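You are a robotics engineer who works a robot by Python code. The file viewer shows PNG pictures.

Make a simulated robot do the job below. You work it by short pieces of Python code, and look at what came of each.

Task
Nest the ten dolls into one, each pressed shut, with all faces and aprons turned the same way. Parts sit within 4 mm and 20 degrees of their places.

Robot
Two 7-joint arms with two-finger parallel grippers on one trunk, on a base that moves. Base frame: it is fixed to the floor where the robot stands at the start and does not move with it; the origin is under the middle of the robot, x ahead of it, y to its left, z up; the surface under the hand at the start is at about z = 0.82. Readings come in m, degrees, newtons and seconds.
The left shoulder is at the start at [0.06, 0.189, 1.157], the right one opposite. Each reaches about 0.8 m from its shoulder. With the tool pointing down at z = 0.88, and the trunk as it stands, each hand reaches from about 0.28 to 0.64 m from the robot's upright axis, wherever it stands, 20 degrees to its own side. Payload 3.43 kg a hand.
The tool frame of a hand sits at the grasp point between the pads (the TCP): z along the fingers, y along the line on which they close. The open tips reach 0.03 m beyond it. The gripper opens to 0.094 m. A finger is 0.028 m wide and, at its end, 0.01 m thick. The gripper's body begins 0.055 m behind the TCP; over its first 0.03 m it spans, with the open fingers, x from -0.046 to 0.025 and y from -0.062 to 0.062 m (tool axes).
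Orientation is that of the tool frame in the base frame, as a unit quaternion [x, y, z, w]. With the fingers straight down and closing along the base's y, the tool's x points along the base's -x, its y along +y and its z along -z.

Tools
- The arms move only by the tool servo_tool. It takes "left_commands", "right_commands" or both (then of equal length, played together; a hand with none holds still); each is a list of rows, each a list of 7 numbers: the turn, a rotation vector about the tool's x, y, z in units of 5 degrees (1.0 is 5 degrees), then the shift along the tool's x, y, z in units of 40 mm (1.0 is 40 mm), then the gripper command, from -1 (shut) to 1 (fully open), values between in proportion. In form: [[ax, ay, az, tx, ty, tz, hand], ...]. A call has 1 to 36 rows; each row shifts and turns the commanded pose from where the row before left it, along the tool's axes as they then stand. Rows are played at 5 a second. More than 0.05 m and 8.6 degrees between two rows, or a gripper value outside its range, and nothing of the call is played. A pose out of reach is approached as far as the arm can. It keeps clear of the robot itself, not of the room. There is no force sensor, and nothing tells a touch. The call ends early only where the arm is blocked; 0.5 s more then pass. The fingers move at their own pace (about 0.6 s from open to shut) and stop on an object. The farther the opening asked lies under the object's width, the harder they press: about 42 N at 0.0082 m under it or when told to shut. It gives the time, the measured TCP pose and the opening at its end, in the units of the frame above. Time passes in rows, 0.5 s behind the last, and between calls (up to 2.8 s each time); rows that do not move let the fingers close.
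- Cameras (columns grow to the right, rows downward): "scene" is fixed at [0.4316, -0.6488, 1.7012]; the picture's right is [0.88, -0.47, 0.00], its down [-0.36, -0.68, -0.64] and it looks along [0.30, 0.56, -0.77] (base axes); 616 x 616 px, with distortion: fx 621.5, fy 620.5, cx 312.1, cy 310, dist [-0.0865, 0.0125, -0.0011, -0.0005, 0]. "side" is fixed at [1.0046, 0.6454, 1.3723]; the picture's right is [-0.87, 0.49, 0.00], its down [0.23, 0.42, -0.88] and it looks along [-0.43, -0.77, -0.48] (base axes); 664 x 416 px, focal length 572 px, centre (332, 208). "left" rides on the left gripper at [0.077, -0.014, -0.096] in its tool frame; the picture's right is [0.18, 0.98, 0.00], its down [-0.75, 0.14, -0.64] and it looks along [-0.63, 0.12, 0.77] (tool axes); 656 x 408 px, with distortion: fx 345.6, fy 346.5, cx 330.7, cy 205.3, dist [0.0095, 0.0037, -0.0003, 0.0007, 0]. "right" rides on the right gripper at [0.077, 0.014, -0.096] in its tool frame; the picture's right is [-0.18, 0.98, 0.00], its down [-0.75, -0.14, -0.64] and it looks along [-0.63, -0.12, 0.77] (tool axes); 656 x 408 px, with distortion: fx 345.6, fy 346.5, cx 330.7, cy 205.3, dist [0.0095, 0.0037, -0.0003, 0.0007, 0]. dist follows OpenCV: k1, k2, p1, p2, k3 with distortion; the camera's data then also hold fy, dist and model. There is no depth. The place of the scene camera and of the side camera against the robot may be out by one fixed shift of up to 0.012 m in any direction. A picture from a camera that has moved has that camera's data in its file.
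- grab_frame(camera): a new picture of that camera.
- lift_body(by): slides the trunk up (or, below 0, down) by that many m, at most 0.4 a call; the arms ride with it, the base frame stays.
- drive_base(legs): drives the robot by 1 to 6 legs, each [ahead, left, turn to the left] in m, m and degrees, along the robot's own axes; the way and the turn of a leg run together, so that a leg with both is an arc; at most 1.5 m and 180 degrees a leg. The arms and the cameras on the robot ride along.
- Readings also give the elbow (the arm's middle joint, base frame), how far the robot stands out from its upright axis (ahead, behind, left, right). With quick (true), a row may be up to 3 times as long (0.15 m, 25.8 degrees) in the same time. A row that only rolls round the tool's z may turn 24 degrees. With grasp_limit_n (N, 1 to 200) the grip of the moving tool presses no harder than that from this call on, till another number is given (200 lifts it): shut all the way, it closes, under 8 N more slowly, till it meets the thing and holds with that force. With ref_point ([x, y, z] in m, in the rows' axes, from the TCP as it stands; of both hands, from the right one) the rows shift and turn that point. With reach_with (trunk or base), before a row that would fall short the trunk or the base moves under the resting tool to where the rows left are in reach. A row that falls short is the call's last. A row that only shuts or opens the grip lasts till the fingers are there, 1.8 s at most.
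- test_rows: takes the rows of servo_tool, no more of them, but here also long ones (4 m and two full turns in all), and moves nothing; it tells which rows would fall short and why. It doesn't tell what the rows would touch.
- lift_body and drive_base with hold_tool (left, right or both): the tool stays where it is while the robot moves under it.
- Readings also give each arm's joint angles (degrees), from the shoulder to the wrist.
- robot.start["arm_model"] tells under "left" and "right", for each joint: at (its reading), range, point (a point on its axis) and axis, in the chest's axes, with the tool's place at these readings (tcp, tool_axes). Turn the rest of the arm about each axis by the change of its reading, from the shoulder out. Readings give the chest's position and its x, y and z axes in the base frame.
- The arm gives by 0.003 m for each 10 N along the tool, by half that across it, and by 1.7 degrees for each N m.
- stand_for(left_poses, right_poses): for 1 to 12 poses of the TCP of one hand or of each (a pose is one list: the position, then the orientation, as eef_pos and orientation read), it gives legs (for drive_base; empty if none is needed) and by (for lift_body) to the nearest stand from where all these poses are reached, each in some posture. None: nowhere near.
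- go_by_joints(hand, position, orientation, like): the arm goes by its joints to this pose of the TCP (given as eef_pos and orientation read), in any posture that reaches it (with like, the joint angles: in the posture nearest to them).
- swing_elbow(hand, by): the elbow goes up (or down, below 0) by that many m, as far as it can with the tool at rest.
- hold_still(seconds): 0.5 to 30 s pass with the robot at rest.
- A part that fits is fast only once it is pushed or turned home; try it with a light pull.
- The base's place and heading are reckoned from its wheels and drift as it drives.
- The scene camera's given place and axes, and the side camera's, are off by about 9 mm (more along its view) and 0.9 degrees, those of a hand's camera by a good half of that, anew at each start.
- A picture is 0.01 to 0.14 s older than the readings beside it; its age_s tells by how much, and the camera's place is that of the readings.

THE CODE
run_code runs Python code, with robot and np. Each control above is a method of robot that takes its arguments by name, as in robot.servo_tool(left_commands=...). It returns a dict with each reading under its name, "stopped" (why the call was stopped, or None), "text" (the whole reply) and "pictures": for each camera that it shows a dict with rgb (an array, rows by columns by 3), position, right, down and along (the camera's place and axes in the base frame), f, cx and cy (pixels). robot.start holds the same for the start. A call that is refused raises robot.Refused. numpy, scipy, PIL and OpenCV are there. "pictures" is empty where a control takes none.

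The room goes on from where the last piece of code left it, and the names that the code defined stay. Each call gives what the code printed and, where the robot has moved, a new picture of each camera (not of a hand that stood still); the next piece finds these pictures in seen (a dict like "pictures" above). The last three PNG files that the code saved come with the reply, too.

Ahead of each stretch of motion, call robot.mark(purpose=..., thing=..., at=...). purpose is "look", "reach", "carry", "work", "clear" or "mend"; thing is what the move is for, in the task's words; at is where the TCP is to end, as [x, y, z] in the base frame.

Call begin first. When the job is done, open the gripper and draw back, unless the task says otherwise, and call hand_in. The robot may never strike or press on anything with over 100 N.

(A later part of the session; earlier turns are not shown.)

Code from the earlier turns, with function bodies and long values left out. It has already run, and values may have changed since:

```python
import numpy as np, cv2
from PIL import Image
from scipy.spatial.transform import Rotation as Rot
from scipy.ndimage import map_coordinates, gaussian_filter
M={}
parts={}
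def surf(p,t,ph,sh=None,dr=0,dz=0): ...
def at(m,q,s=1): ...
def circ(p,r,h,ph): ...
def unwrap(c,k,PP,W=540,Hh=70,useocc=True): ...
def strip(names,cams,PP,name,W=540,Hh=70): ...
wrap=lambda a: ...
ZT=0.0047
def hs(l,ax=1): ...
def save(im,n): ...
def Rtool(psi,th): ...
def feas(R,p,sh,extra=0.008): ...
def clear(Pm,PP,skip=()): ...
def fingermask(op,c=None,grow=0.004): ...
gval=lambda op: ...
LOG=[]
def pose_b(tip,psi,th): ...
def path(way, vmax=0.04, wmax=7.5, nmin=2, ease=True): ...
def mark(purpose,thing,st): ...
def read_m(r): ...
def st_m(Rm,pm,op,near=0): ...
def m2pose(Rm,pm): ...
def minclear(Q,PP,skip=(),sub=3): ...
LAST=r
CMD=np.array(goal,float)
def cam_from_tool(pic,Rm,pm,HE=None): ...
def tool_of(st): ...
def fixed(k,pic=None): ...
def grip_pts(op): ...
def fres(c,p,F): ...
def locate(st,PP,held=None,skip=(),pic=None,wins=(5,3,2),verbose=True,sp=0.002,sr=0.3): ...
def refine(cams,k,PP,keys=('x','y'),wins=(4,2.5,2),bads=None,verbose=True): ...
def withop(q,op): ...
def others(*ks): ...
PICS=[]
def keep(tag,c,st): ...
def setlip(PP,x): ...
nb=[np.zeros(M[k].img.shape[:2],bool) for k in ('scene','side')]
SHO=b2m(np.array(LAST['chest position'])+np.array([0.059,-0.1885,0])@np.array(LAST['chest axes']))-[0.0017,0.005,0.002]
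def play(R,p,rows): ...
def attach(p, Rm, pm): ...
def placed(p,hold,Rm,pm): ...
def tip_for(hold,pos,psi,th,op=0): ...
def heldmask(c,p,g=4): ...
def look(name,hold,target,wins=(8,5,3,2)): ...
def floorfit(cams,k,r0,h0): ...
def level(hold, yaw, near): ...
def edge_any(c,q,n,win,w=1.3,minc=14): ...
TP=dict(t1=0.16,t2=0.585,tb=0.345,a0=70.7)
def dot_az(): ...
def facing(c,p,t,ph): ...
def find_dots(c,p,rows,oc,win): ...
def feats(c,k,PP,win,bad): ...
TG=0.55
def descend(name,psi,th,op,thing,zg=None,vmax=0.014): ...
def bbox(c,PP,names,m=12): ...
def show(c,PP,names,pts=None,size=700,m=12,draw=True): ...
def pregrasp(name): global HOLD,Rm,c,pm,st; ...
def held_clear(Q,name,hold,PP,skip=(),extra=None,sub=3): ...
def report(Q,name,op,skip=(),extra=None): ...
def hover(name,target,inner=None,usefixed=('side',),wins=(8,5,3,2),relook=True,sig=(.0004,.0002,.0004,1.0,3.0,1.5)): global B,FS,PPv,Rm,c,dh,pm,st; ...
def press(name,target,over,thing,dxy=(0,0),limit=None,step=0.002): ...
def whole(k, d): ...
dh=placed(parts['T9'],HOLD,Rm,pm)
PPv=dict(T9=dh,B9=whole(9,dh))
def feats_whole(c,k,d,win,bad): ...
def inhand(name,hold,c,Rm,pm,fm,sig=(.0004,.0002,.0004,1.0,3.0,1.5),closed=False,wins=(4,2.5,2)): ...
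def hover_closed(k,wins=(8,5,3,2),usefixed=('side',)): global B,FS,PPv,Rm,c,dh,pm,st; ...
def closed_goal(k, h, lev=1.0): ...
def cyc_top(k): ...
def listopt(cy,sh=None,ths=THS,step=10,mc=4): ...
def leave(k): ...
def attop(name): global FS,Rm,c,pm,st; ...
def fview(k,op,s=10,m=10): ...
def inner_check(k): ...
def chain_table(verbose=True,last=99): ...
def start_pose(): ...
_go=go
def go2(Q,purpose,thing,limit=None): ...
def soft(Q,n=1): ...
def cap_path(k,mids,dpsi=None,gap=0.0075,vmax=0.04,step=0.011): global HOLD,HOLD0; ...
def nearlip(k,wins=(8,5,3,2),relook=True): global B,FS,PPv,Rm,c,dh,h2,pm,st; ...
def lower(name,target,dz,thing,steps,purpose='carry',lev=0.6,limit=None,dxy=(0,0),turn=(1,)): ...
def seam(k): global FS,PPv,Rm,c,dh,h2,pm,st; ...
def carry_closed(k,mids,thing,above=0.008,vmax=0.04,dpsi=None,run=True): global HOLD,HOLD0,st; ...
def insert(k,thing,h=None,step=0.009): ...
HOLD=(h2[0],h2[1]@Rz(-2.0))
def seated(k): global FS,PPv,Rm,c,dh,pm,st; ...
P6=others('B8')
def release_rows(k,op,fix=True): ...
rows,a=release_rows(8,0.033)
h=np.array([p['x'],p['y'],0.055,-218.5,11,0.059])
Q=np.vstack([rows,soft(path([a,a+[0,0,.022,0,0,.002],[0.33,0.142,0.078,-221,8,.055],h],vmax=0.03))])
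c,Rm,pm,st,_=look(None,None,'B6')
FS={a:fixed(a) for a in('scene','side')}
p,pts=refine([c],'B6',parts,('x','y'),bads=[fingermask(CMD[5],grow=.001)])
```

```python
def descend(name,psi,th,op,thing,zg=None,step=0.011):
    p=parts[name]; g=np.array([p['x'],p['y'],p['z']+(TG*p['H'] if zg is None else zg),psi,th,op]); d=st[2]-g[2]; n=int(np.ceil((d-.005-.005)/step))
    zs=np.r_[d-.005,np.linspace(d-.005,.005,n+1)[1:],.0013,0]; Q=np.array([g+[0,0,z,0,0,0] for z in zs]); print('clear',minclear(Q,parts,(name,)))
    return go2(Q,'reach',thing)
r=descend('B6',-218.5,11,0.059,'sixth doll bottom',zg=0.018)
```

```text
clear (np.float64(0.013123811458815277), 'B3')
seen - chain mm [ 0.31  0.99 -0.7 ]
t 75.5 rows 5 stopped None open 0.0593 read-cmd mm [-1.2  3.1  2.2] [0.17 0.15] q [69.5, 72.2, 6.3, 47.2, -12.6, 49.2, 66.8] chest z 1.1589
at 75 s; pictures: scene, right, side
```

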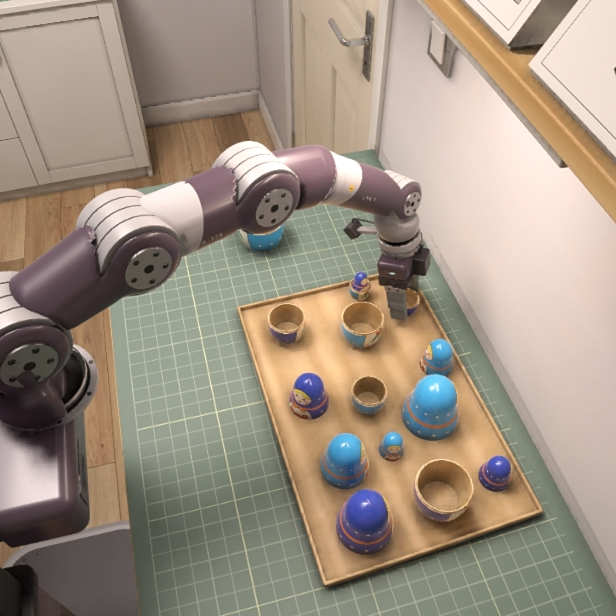

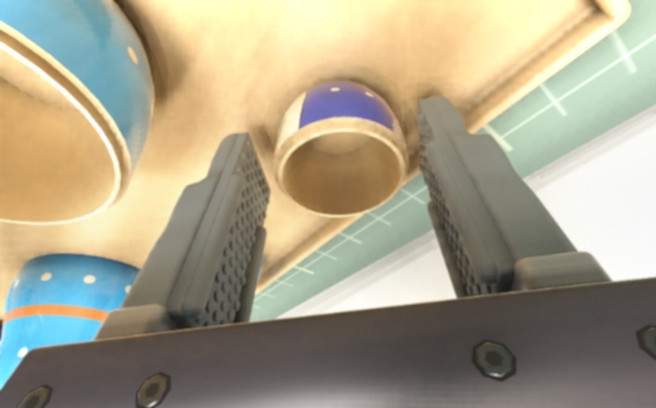

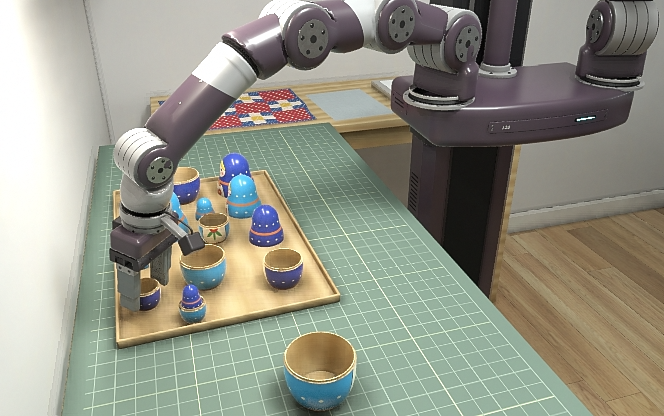

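```python
pregrasp('B6')
SP6=(0.2,0.035); HOLD=(HOLD[0]*[1,0,1],HOLD[1]); psi,th,roll=level(HOLD,-50,st[3]+101); a=withop(st,0)
g=tip_for(HOLD,[*SP6,ZT-0.0003],psi,th)
Q=np.vstack([[a],path([a,a+[0,0,.03,0,0,0],[0.335,0.103,0.092,a[3]+.2*101,th,0],g+[.012,.006,.066,-10,0,0],g+[0,0,.035,0,0,0]],vmax=.04),[g+[0,0,z,0,0,0] for z in (.024,.013,.005,.0013,0)]])
report(Q,'B6',.047); print(Q[-9:,:4])
```

```text
grid 0 {'T1': (131, 0.2), 'B3': (87, 0.19)} 
 tip [   0.3605    0.116     0.0231 -218.2834   11.0729    0.0593] off cmd mm [-0.68 -0.84  0.35] roll -0.01
B6 n 188 res 0.34 {'x': -0.08, 'y': -0.05}
axis in tool mm [ 0.02  0.99 30.  ] tips at t 0.604
rows 23 hand (np.float64(0.017156208081134734), 'B3') held (np.float64(0.015746784366472977), 'B3')
[[   0.2184    0.0442    0.0893 -131.7529]
 [   0.2086    0.0393    0.0854 -124.625 ]
 [   0.2026    0.0363    0.0675 -119.6356]
 [   0.2       0.035     0.0578 -117.2834]
 [   0.2       0.035     0.0468 -117.2834]
 [   0.2       0.035     0.0358 -117.2834]
 [   0.2       0.035     0.0278 -117.2834]
 [   0.2       0.035     0.0241 -117.2834]
 [   0.2       0.035     0.0228 -117.2834]]
at 75 s; pictures: a.png
```

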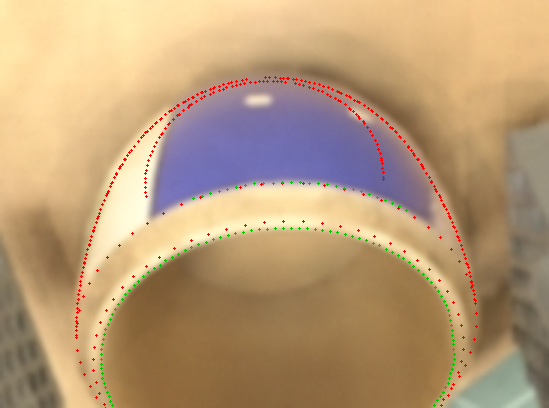

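```python
Q=np.vstack([Q[:-4],[g+[0,0,z,0,0,0] for z in (.014,.008,.006)]])
r=go2(Q,'carry','sixth doll bottom',limit=14)
```

```text
seen - chain mm [-0.25 -0.19 -0.26]
t 81.0 rows 22 stopped None open 0.0466 read-cmd mm [-0.2  3.9  2.3] [-0.23 -0.1 ] q [83.0, 32.3, 36.1, 90.0, 31.4, 18.1, -84.9] chest z 1.1588
at 81 s; pictures: scene, right, side
```

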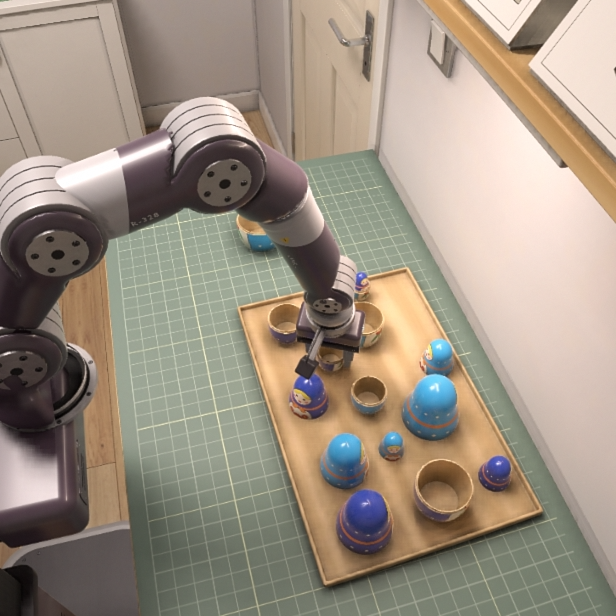

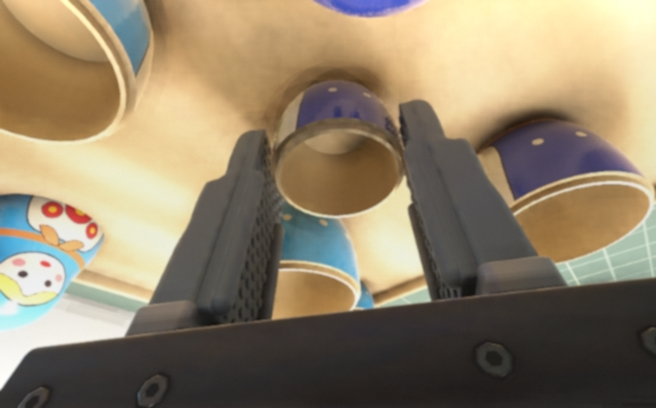

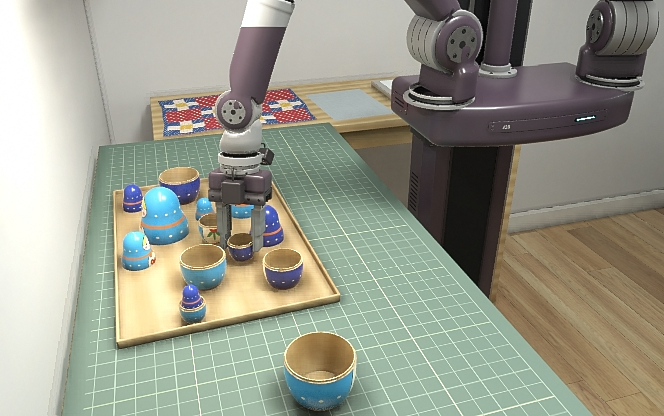

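```python
c,Rm,pm,st,hm=look('B6',HOLD,'B6'); FS={a:fixed(a) for a in('scene','side')}
h2,pts=inhand('B6',HOLD,c,Rm,pm,fingermask(CMD[5],grow=.002)); dh=placed(parts['B6'],h2,Rm,pm); print({k:round(float(v),4) for k,v in dh.items() if k!='kind'})
PPv=dict(B6=dh); save(hs([show(c,PPv,['B6'],pts,size=500,m=30)]+[show(FS[a],PPv,['B6'],size=500,m=10) for a in FS]),'a.png'); strip(['B6'],[c,FS['side']],PPv,'b.png',720,120)
```

```text
grid 21 {'T4': (38, 0.27), 'T5': (203, 0.21), 'B3': (74, 0.24), 'B4': (95, 0.33), 'B5': (80, 0.23)} 
 tip [   0.1996    0.036     0.0297 -117.9108   10.954     0.0466] off cmd mm [-0.4   0.95  1.  ] roll 0.55
B6 in hand: n 110 res 0.06 shift mm [0.1  0.14 0.01] turn deg [-0.71  0.15  0.32]
{'x': 0.199, 'y': 0.036, 'z': 0.0114, 'H': 0.0304, 'R': 0.0235, 'rl': 0.0214, 'hl': 0.0034, 'yaw': -50.6927, 'dri': 0.0001, 'ax': 0.0067, 'ay': 0.0225}
at 81 s; pictures: a.png, b.png
```

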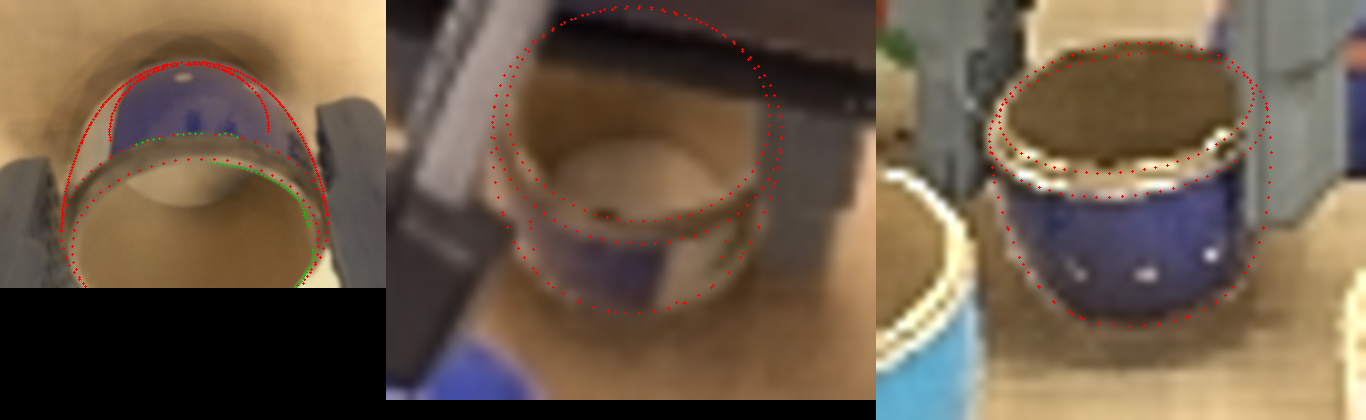

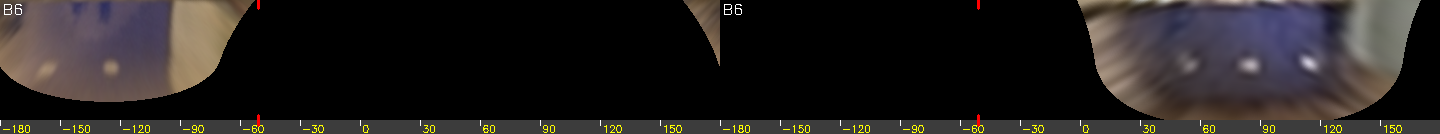

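```python
a=withop(st,0); Q=np.array([a-[0,0,z,0,0,0] for z in (.0035,.006,.0073)])
r=_go(Rm,pm,Q,'carry','sixth doll bottom')
parts['B6'].update(x=dh['x']+0.0003,y=dh['y'],yaw=-50.4)
def listopt2(k,sh=None,ths=(0,3,6,9,12,15,-3,-6,-9),period=45):
    cy=cyc_top(k); name,w,poses,PP=cy; sh=SHO if sh is None else sh; gp=grip_pts(min(w+.012,.094)); print(name,[round(p[1]) for p in poses])
    for psi in wrap(parts[name]['yaw']+22.5+np.arange(0,360,period)):
        for th in sorted(ths,key=abs):
            ok=True; q7=[]; cl=[]
            for i,(tip,d,hov) in enumerate(poses):
                R=Rtool(psi+d,th); p=np.array(tip)-0.03*R[:,2]
                for h in (0,hov): o,az=feas(R,p+[0,0,h],sh); ok&=o
                q7.append(int(wrap(psi+d-az-180))); cl.append(clear(gp@R.T+p,PP,(name,'B'+name[1:]) if i else (name,)) if ok else None)
            if ok: print('  ',round(psi,1),th,q7,' '.join('%d/%s'%(a*1e3,b[:3]) for a,b in cl)); break
listopt2(7); listopt2(6)
```

```text
t 81.9 rows 3 stopped None open 0.0466 read-cmd mm [-0.7  4.1  2.9] [0.47 0.09] q [82.7, 32.5, 37.5, 89.3, 32.9, 16.6, -86.2] chest z 1.1588
T7 [0, 35, 55]
   -82.5 -6 [105, 105, 136] 12/T1 23/B3 12/B3
   -37.5 -3 [152, 152, -175] 13/T1 23/B3 15/B6
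   7.5 -3 [-161, -161, -129] 23/B2 32/B3 15/B6
   52.5 -6 [-113, -114, -82] 13/T3 122/wal 13/B3
   97.5 6 [-74, -74, -43] 12/T1 23/B3 12/B3
   142.5 3 [-27, -27, 4] 13/T1 23/B3 15/B6
   -172.5 3 [18, 18, 50] 23/B2 32/B3 15/B6
   -127.5 6 [66, 65, 97] 13/T3 122/wal 13/B3
T6 [0, -35, 99]
   141.8 12 [-23, -92, 65] 13/B2 10/B3 18/B5
   -173.2 12 [25, -45, 111] 60/wal 14/B3 18/B5
at 82 s; pictures: scene, right, side
```

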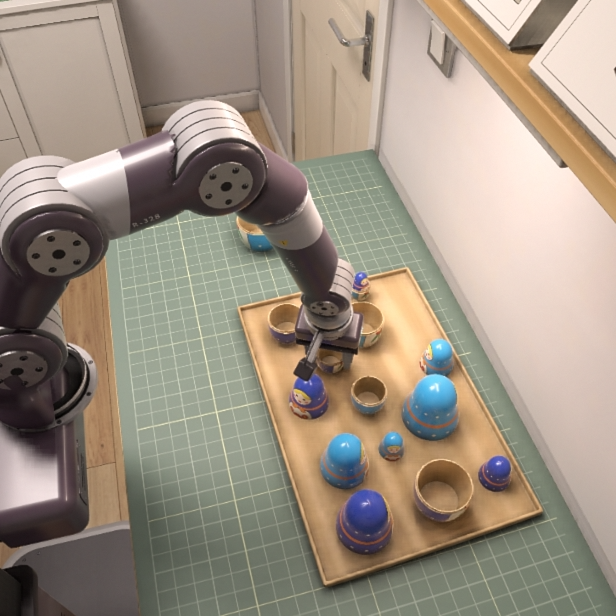

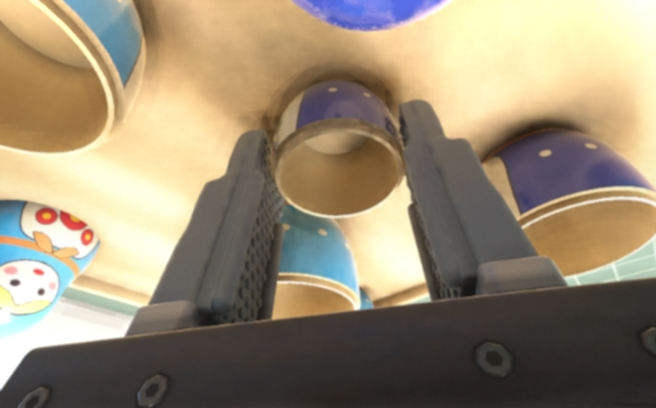

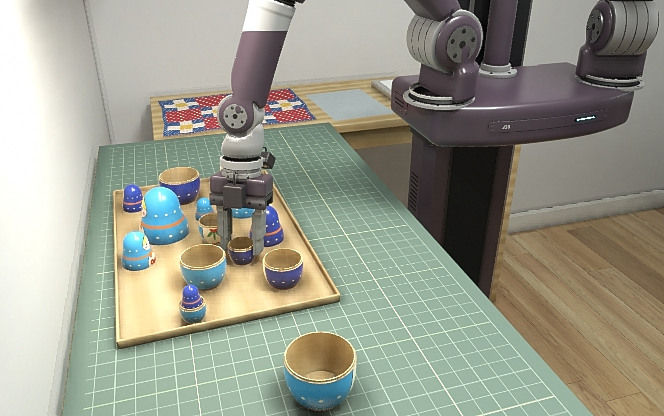

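```python
c,Rm,pm,st,hm=look('B6',HOLD,'B6'); d6=placed(parts['B6'],h2,Rm,pm); print('base over tray mm',(d6['z']-ZT)*1e3); assert abs(d6['z']-ZT)<0.0015
parts['B6'].update(x=d6['x'],y=d6['y'])
p=parts['T7']; a=withop(st,0.058); h=np.array([p['x'],p['y'],0.06,-172.5,3,0.041])
Q=np.vstack([[a],soft(path([a,a+[0,0,.028,0,0,0],[0.207,0.008,0.088,-128,9,.052],[0.24,-0.115,0.094,-166,4,0.042],h],vmax=0.04))])
print(minclear(Q,parts,('B6',)),len(Q))
r=go2(Q,'reach','seventh doll top')
```

```text
grid 8 {'T4': (50, 0.3), 'T5': (196, 0.22), 'B3': (61, 0.2), 'B4': (71, 0.34), 'B5': (81, 0.17)} 
 tip [   0.1993    0.0368    0.0233 -117.7987   10.9164    0.0466] off cmd mm [-0.29  0.8   0.85] roll -0.16
base over tray mm 0.210238574112581
(np.float64(0.020908950779061238), 'T7') 13
seen - chain mm [-0.43  0.78  1.13]
t 85.4 rows 13 stopped None open 0.0418 read-cmd mm [0.5 4.  3.2] [0.5  0.21] q [101.7, 40.3, 21.7, 84.8, 2.3, 30.2, -21.5] chest z 1.1596
at 85 s; pictures: scene, right, side
```

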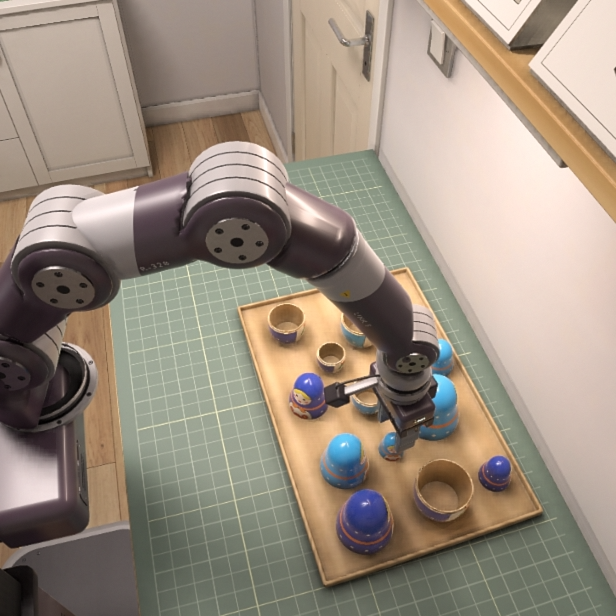

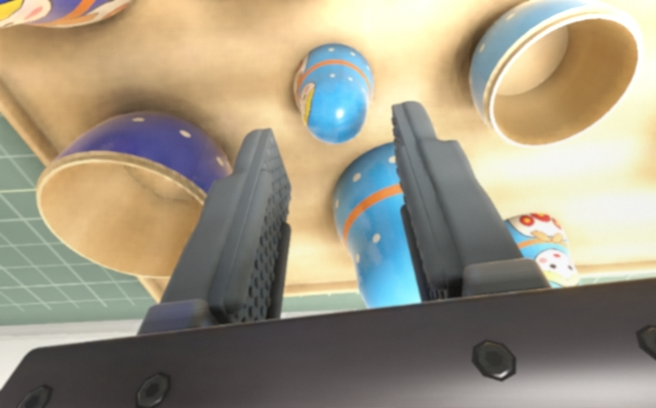

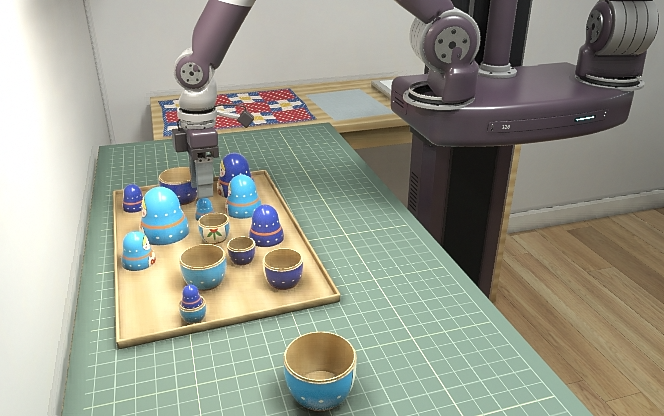

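```python
attop('T7')
pb,_=refine([FS['side']],'B6',parts,('x','y'),bads=nb[1:])
save(hs([show(FS[a],parts,['B6'],size=500,m=6) for a in FS]),'c.png')
```

```text
grid 53 {'T1': (178, 0.25), 'T2': (77, 0.51), 'T5': (45, 0.26), 'B2': (118, 0.33), 'B5': (197, 0.25)} 
 tip [   0.2456   -0.1375    0.0611 -172.2057    3.1792    0.0418] off cmd mm [0.44 0.54 1.13] roll 0.15
T7 n 252 res 0.15 {'x': -0.07, 'y': 0.37}
yaw -105.62635352803217 dots 4 [-0.01 -0.05 -0.63]
B6 n 44 res 0.2 {'x': 1.16, 'y': -1.31}
at 85 s; pictures: a.png, b.png, c.png
```

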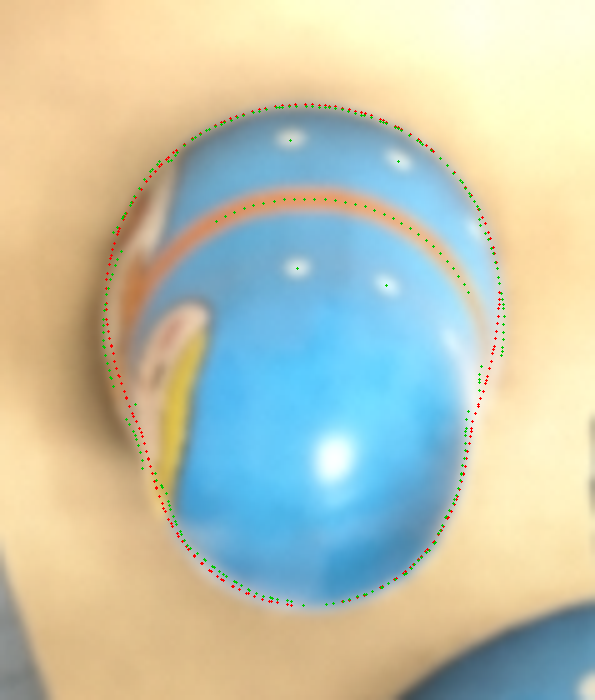

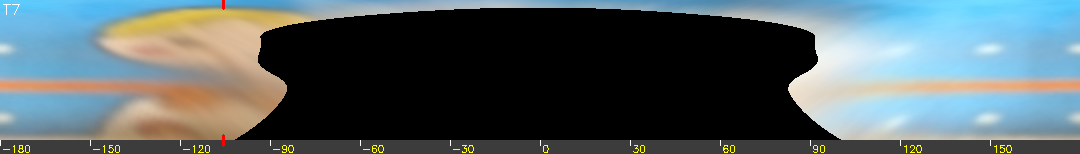

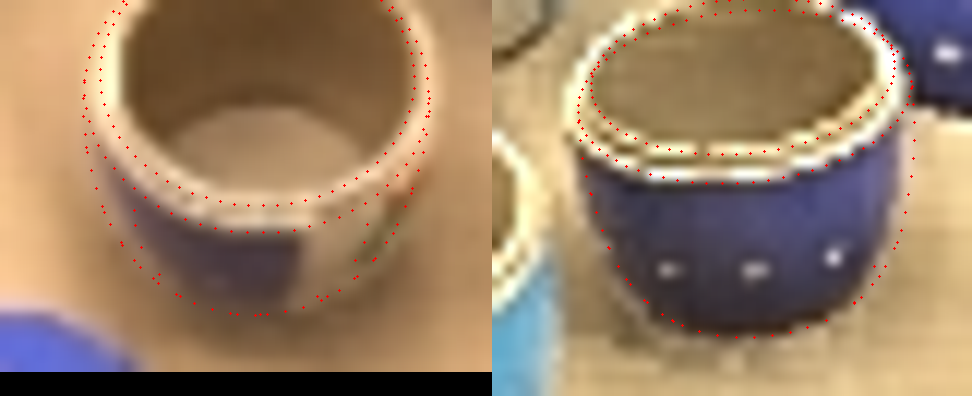

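```python
pb,_=refine([FS['scene'],FS['side']],'B6',parts,('x','y'),bads=nb); parts['B6']=pb
r=descend('T7',-173,3,0.041,'seventh doll top')
```

```text
B6 n 76 res 0.2 {'x': 1.56, 'y': 0.04}
clear (np.float64(0.023473238008500718), 'B2')
seen - chain mm [-0.15  0.98  1.73]
t 86.9 rows 6 stopped None open 0.0418 read-cmd mm [0.3 2.8 1.3] [ 0.08 -0.02] q [101.8, 44.4, 23.2, 82.9, 2.4, 26.6, -20.8] chest z 1.1596
at 87 s; pictures: scene, right, side
```

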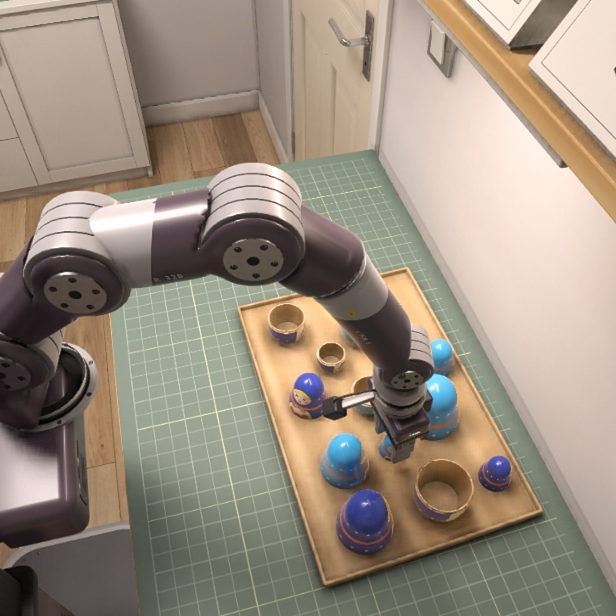

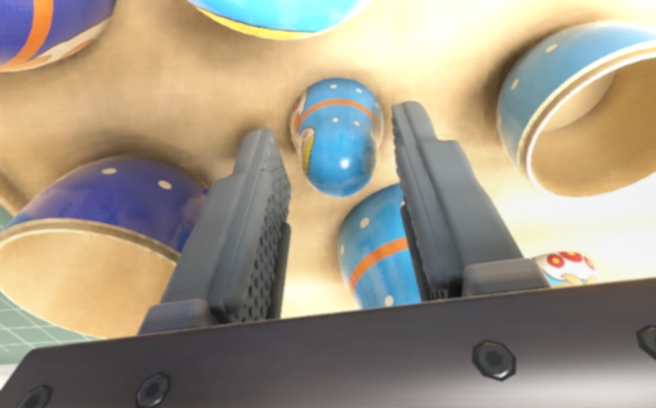

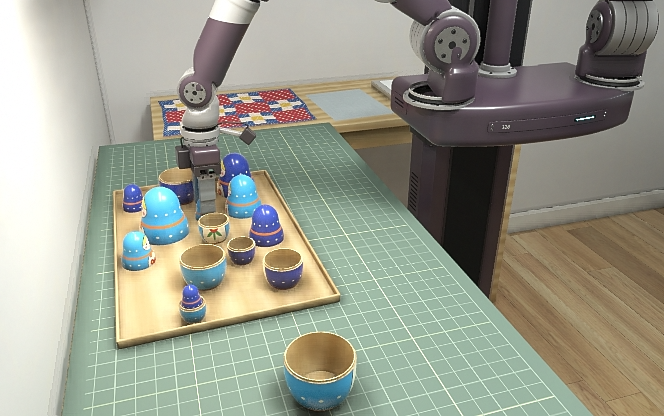

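```python
pregrasp('T7'); p=inner_check(8)
Q=cap_path(7,[(0.248,-0.11,0.088,0.15),(0.288,0.135,0.102,0.9)])
```

```text
grid 5 {'T1': (140, 0.22), 'T2': (62, 0.35), 'T3': (52, 0.33), 'T5': (34, 0.19), 'B2': (81, 0.21), 'B5': (132, 0.25)} 
 tip [   0.244    -0.138     0.0272 -173.2582    3.0798    0.0418] off cmd mm [-1.08 -0.32 -0.27] roll 0.1
T7 n 300 res 0.18 {'x': 0.06, 'y': 0.07}
axis in tool mm [-1.17  0.25 30.06] tips at t 0.543
T8 n 73 res 0.16 {'x': -0.02, 'y': -1.49, 'z': 0.01}
rows 18 hand (np.float64(0.02437002516154981), 'B7') held (np.float64(0.020870442945673185), 'T1')
base over inner top, offset, psi left [(16, 105, 10), (17, 69, 6), (17, 34, 3), (10, 10, 1), (5, 0, 0), (-2, 0, 0), (-10, 0, 0), (-18, 0, 0), (-22, 0, 0), (-24, 0, 0)]
at 87 s; pictures: a.png
```

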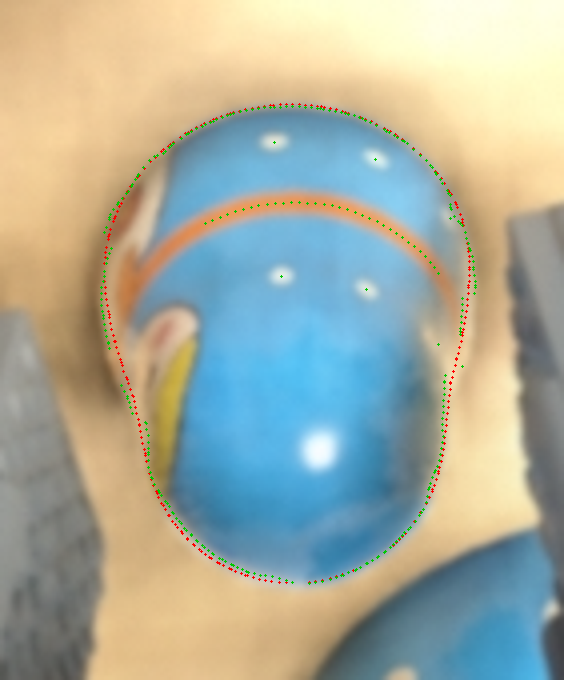

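```python
r=go2(Q,'carry','seventh doll top',limit=24)
```

```text
seen - chain mm [-1.04  0.12  0.38]
t 90.8 rows 18 stopped None open 0.0002 read-cmd mm [0.3 5.5 3.8] [ 0.15 -0.08] q [65.8, 57.8, 11.9, 60.8, 1.0, 46.5, -19.0] chest z 1.159
at 91 s; pictures: scene, right, side
```

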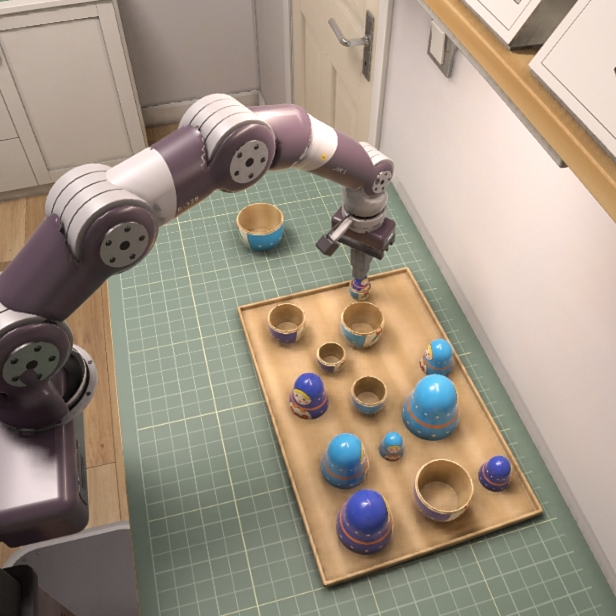

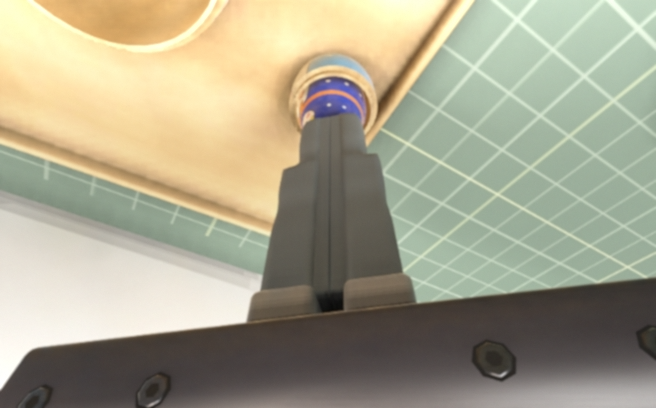

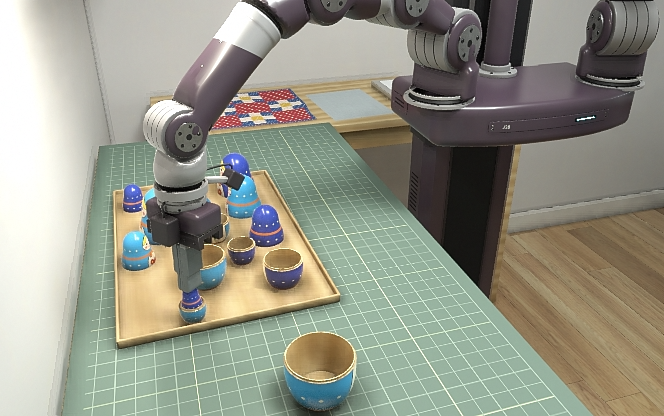

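```python
def yaw_scan(name,hold,c,Rm,pm):
    d=placed(parts[name],hold,Rm,pm); bad=fingermask(CMD[5],grow=.002); out=[]
    R_=c.img[...,0].astype(np.float32); rad=0.055*d['R']*c.fx/0.125; dg=gaussian_filter(R_,rad*.7)-gaussian_filter(R_,rad*1.6); dg=cv2.dilate(dg,np.ones((3,3)))
    ys=np.arange(-24,25)
    for y in ys:
        ph=np.tile(dot_az(),2)+np.radians(d['yaw']+y); t=np.repeat([TP['t1'],TP['t2']],8); q=c.proj(surf(d,t,ph)); ok=(facing(c,d,t,ph)>.35)&~at(bad,q)
        out.append(at(dg,q)[ok].sum() if ok.any() else 0)
    out=gaussian_filter(np.array(out),1.2); pk=[(int(ys[i]),round(float(out[i]))) for i in range(1,len(ys)-1) if out[i]>=out[i-1] and out[i]>out[i+1]]
    print('turn-in-grip candidates',sorted(pk,key=lambda a:-a[1])[:3])
def strip(names,cams,PP,name,W=540,Hh=70):
    rows=[]
    for k in names:
        row=[]
        for cc in cams:
            im,vis,_=unwrap(cc,k,PP,W,Hh,useocc=False); im=(255*(im/255)**.8*vis[...,None]).astype(np.uint8); im=np.vstack([im,np.full((14,W,3),60,np.uint8)])
            for a in range(-180,180,30):
                x=int((a+180)/360*W); cv2.line(im,(x,Hh),(x,Hh+5),(255,255,255)); cv2.putText(im,str(a),(x+2,Hh+12),0,0.33,(255,255,0))
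            x=int(((PP[k]['yaw']+180)%360)/360*W); cv2.line(im,(x,0),(x,8),(255,0,0),2); cv2.line(im,(x,Hh-5),(x,Hh+5),(255,0,0),2)
            for a in np.linspace(75,285,8):
                x=int(((PP[k]['yaw']+a+180)%360)/360*W); cv2.line(im,(x,0),(x,6),(0,255,0),1); cv2.line(im,(x,Hh-6),(x,Hh),(0,255,0),1)
            cv2.putText(im,k,(2,14),0,0.5,(255,255,255)); row.append(im)
        rows.append(np.hstack(row))
    Image.fromarray(np.vstack(rows)).save(name)
def lipcheck(k,**kw):
    nearlip(k,**kw); yaw_scan('T%d'%k,h2,c,Rm,pm); N=['T%d'%k,'B%d'%k]; strip(N,[c,FS['side'],FS['scene']],PPv,'b.png',540,110)
lipcheck(7)
```

```text
grid 293 {'B3': (43, 0.28)} 
 tip [   0.2937    0.1724    0.0616 -137.5331    3.0491    0.0002] off cmd mm [0.16 1.45 1.69] roll -0.14
T7 in hand: n 99 res 0.23 shift mm [ 0.43 -0.12  0.28] turn deg [ 0.74 -1.92  0.44]
B7 seen off mm [-0.39 -0.6 ] [30, 79]
 held - target mm 0.71 1.33 base above shoulder 8.9 tilt [ 0.6 -2. ] yaws -70.4 -70
turn-in-grip candidates [(-19, 6), (12, 1), (16, -3)]
at 91 s; pictures: a.png, b.png
```

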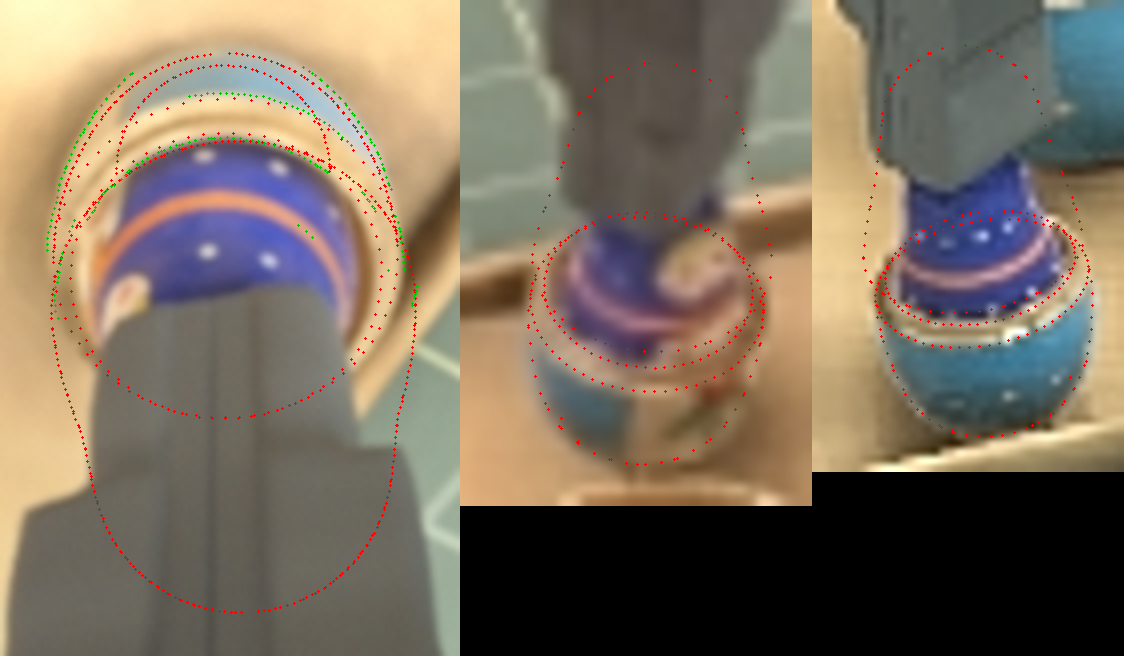

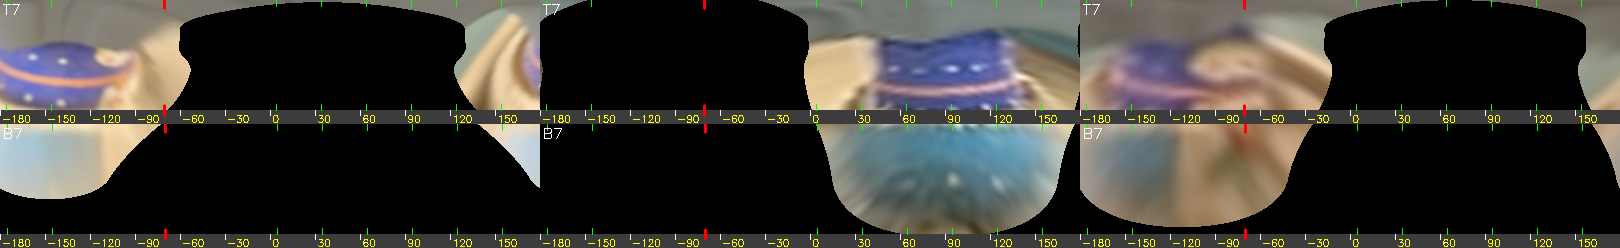

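```python
print('first row',np.round(LOG[-1][0][0],4))
def rows_from(R,p,Q,grips=None):
    rows=[]; prev=rows_from.last
    for i,q in enumerate(Q):
        R2,p2=pose_b(q[:3],q[3],q[4]); w=np.degrees(Rot.from_matrix(R.T@R2).as_rotvec()); t=R.T@(p2-p); g=gval(q[5])
        same=(i>0 and np.allclose(q[:5],Q[i-1][:5])) or (i==0 and np.linalg.norm(t)<0.005 and np.linalg.norm(w)<1.0)
        if abs(g-prev)>0.05 and same: rows.append([0,0,0,0,0,0,g])
        else: rows.append(list(w/5)+list(t/0.04)+[g]); R,p=R2,p2
        prev=g
    return [[float(v) for v in r] for r in rows],(R,p)
def go(Rm,pm,Q,purpose,thing,limit=None,test=True):
    global LAST,CMD
    rows_from.last=LOG[-1][0][-1][6]
    rows,_=rows_from(*m2pose(Rm,pm),Q); assert len(rows)<=36,len(rows)
    t=robot.test_rows(right_commands=rows)['text']
    if 'every row is in reach' not in t: print(t); raise RuntimeError('reach')
    mark(purpose,thing,Q[-1]); kw={} if limit is None else dict(grasp_limit_n=limit); t0=LAST['time']
    r=robot.servo_tool(right_commands=rows,**kw); LAST=r; CMD=np.array(Q[-1],float); CMD[5]=r['right_opening']; LOG.append((rows,r,np.array(Q)))
    s=st_m(*read_m(r),r['right_opening'],CMD[3])
    print('t',r['time'],'took',round(r['time']-t0,1),'rows',len(rows),'still',[i for i,w in enumerate(rows) if not any(w[:6])],'stopped',r['stopped'],'open',r['right_opening'],'read-cmd mm',((s-CMD)[:3]*1e3).round(1),(s-CMD)[3:5].round(2),'q',r['right_joint angles'],'chest z',r['chest position'][2])
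    return r
_go=go
p7,_=refine([FS['scene']],'T7',parts,('x','y'),bads=nb[:1])
save(hs([show(FS['scene'],parts,['T7'],size=500,m=8),show(M['scene'],parts,['T7'],size=500,m=8)]),'c.png')
p=parts['T7']; a=withop(CMD,0); h=np.array([p['x'],p['y'],0.06,-173,3,0.041])
Q=soft(path([a,a+[0,0,.015,0,0,0],[0.288,0.135,0.092,-142,3,.02],[0.249,-0.105,0.09,-169,3,0.041],h],vmax=0.04)); print(minclear(Q[1:],parts),len(Q))
r=go(*tool_of(CMD+[0,.0007,0,0,0,0]),Q,'mend','seventh doll top')
```

```text
first row [ 0.0197  0.      0.      0.005   0.0025 -0.0037 -1.    ]
T7 n 70 res 0.05 {'x': -0.02, 'y': -0.51}
(np.float64(0.02090895077906125), 'T7') 12
t 93.6 took 2.8 rows 12 still [] stopped None open 0.0401 read-cmd mm [1.7 3.  4.7] [ 0.2  -0.01] q [101.6, 39.3, 23.4, 83.9, 1.6, 30.4, -20.0] chest z 1.1588
at 94 s; pictures: scene, right, side, c.png
```

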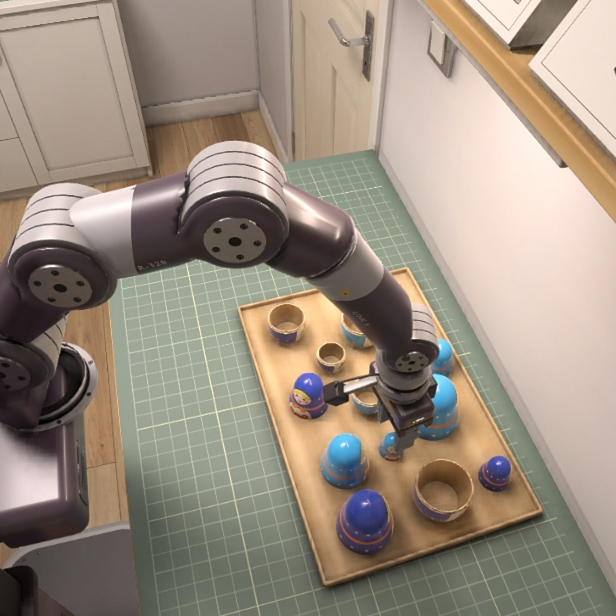

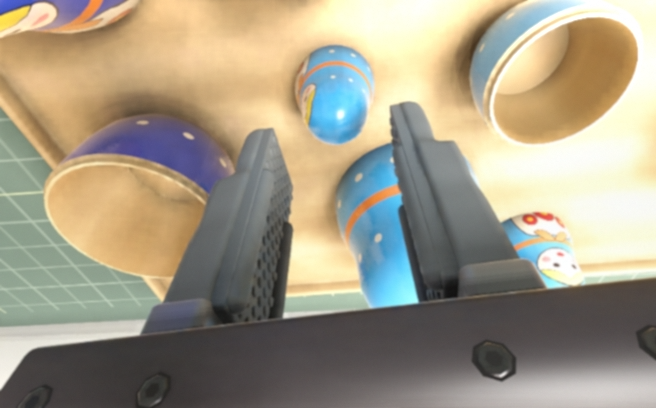

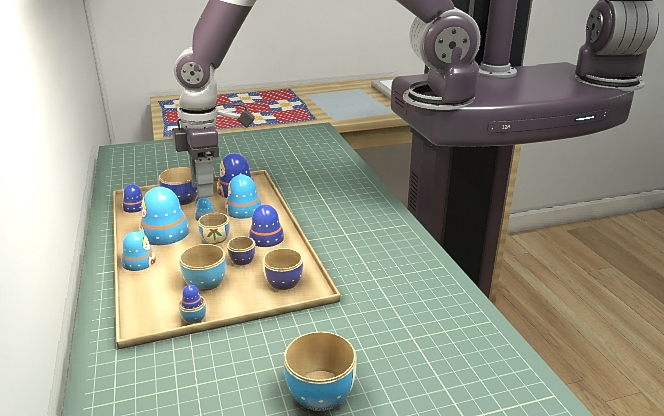

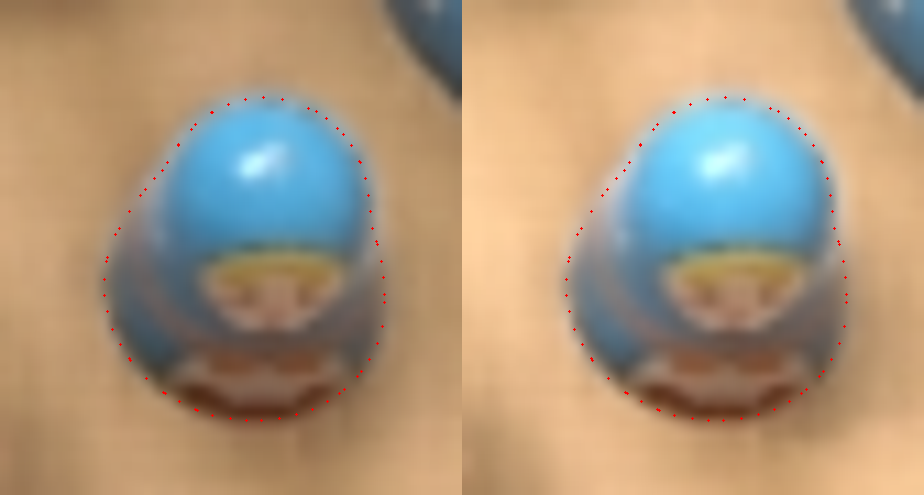

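```python
attop('T7'); yaw_scan('T7',attach(parts['T7'],Rm,pm),c,Rm,pm); p=inner_check(8)
strip(['T8','B7'],[FS['side'],FS['scene']],dict(parts,T8=p),'c.png',720,110)
```

```text
grid 60 {'T1': (172, 0.18), 'T2': (82, 0.47), 'T5': (73, 0.32), 'B2': (116, 0.32), 'B5': (195, 0.26)} 
 tip [   0.2447   -0.1377    0.0621 -172.9863    3.0333    0.0401] off cmd mm [-0.52 -0.13  2.15] roll -0.11
T7 n 263 res 0.15 {'x': -0.08, 'y': -0.13}
yaw -105.85614248288962 dots 5 [-0.   -0.03 -0.23]
turn-in-grip candidates [(0, 57)]
T8 n 46 res 0.08 {'x': 0.1, 'y': 0.11, 'z': 1.14}
at 94 s; pictures: a.png, b.png, c.png
```

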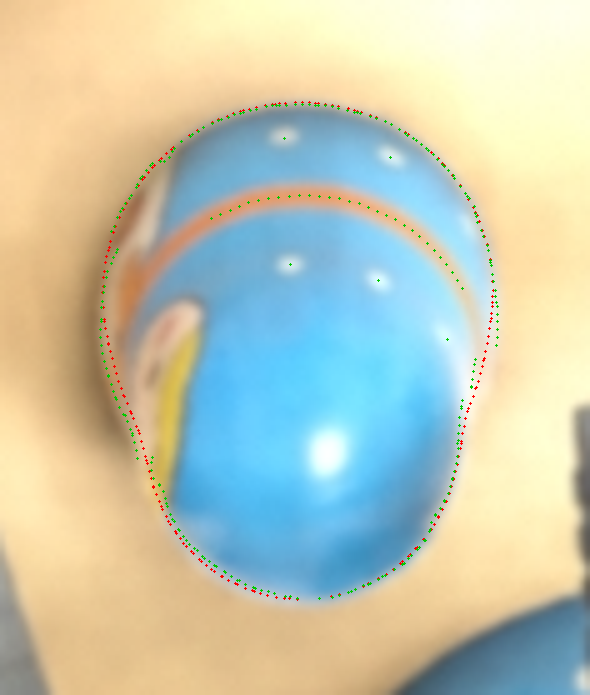

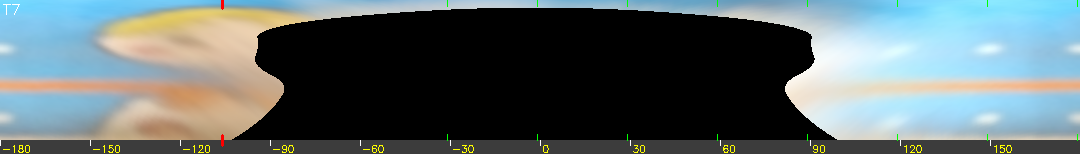

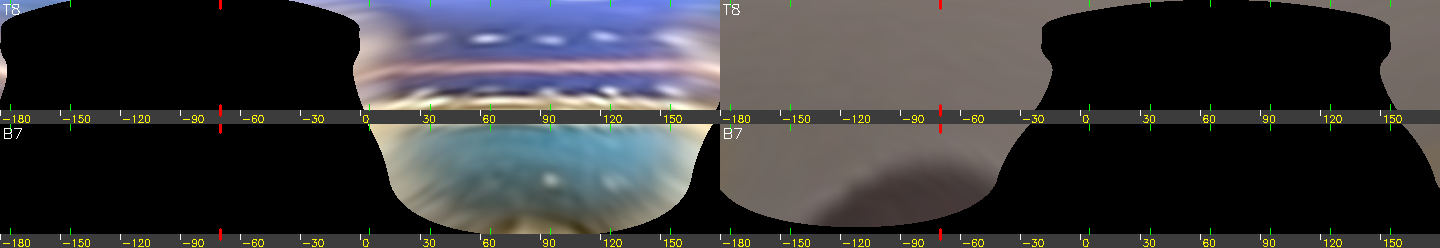

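```python
cq=[p for p in PICS if p[0]=='T7 at lip'][-1][1]; fmq=fingermask(0.0,grow=.004)
pb,_=refine([cq],'B7',others('T8'),('x','y'),bads=[fmq|heldmask(cq,dict(parts['T8'],R=.0135),0)]); parts['B7']=pb
lipm=np.ones_like(fmq,np.uint8); cv2.fillConvexPoly(lipm,cq.proj(circ(pb,pb['R']-.004,pb['H']+.0034,np.linspace(0,6.28,50))).round().astype(np.int32),0)
p8,_=refine([cq],'T8',{'T8':dict(parts['T8'],z=parts['T8']['z']+.0008)},('x','y'),bads=[fmq|(lipm>0)]); print('doll 8 in B7 mm',(p8['x']-pb['x'])*1e3,(p8['y']-pb['y'])*1e3); parts['T8']=p8
r=descend('T7',-173,3,0.040,'seventh doll top')
```

```text
B7 n 68 res 0.17 {'x': -0.14, 'y': -0.21}
T8 n 23 res 0.02 {'x': 0.13, 'y': -0.94}
doll 8 in B7 mm 0.2622256330727657 -0.7282691187149026
clear (np.float64(0.023880789459388443), 'B2')
seen - chain mm [-1.35  0.45  2.16]
t 95.1 took 1.5 rows 6 still [] stopped None open 0.0401 read-cmd mm [2.1 3.6 1.8] [0.32 0.11] q [101.7, 43.8, 24.6, 81.5, 1.7, 27.1, -20.3] chest z 1.1587
at 95 s; pictures: scene, right, side
```

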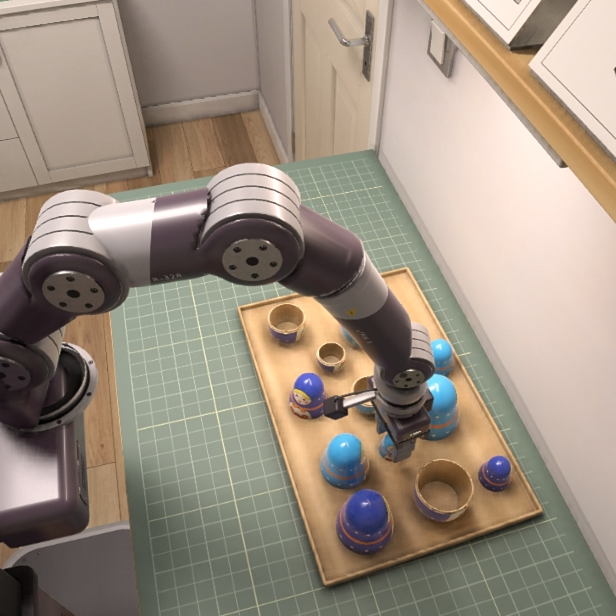

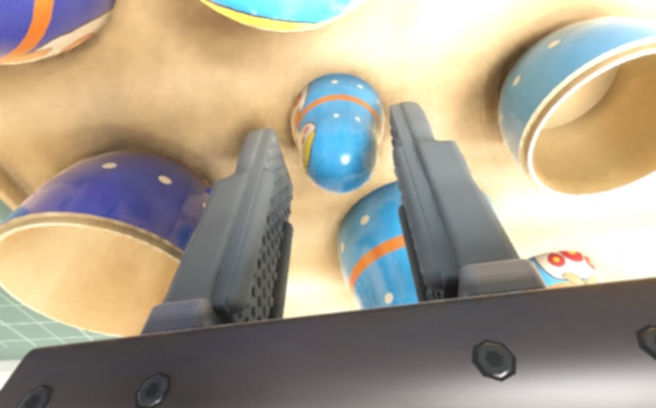

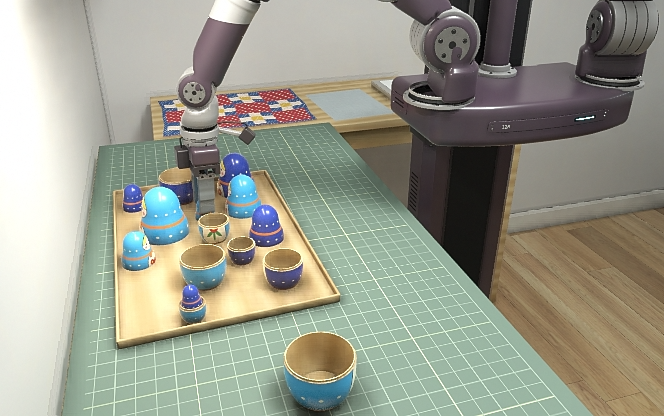

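```python
pregrasp('T7')
def grip(thing,limit=24):
    r=go(*tool_of(CMD),np.array([withop(CMD,0)]),'reach',thing,limit=limit); return r
v=Rm.T@(np.array([parts['T7']['x'],parts['T7']['y'],st[2]])-pm); assert abs(v[1])<0.0012
r=grip('seventh doll top')
```

```text
grid 7 {'T1': (147, 0.22), 'T2': (65, 0.36), 'T3': (62, 0.42), 'T5': (41, 0.25), 'B2': (90, 0.28), 'B5': (130, 0.25)} 
 tip [   0.2452   -0.1385    0.0282 -172.9944    3.0843    0.0401] off cmd mm [ 0.08 -0.75  0.64] roll -0.12
T7 n 303 res 0.17 {'x': -0.05, 'y': -0.05}
axis in tool mm [ 0.04  0.71 30.  ] tips at t 0.565
t 96.4 took 1.3 rows 1 still [0] stopped None open 0.0286 read-cmd mm [2.2 3.4 1.7] [ 0.32 -0.36] q [101.6, 44.0, 24.4, 81.3, 1.6, 27.5, -20.1] chest z 1.1587
at 96 s; pictures: scene, right, side, a.png
```

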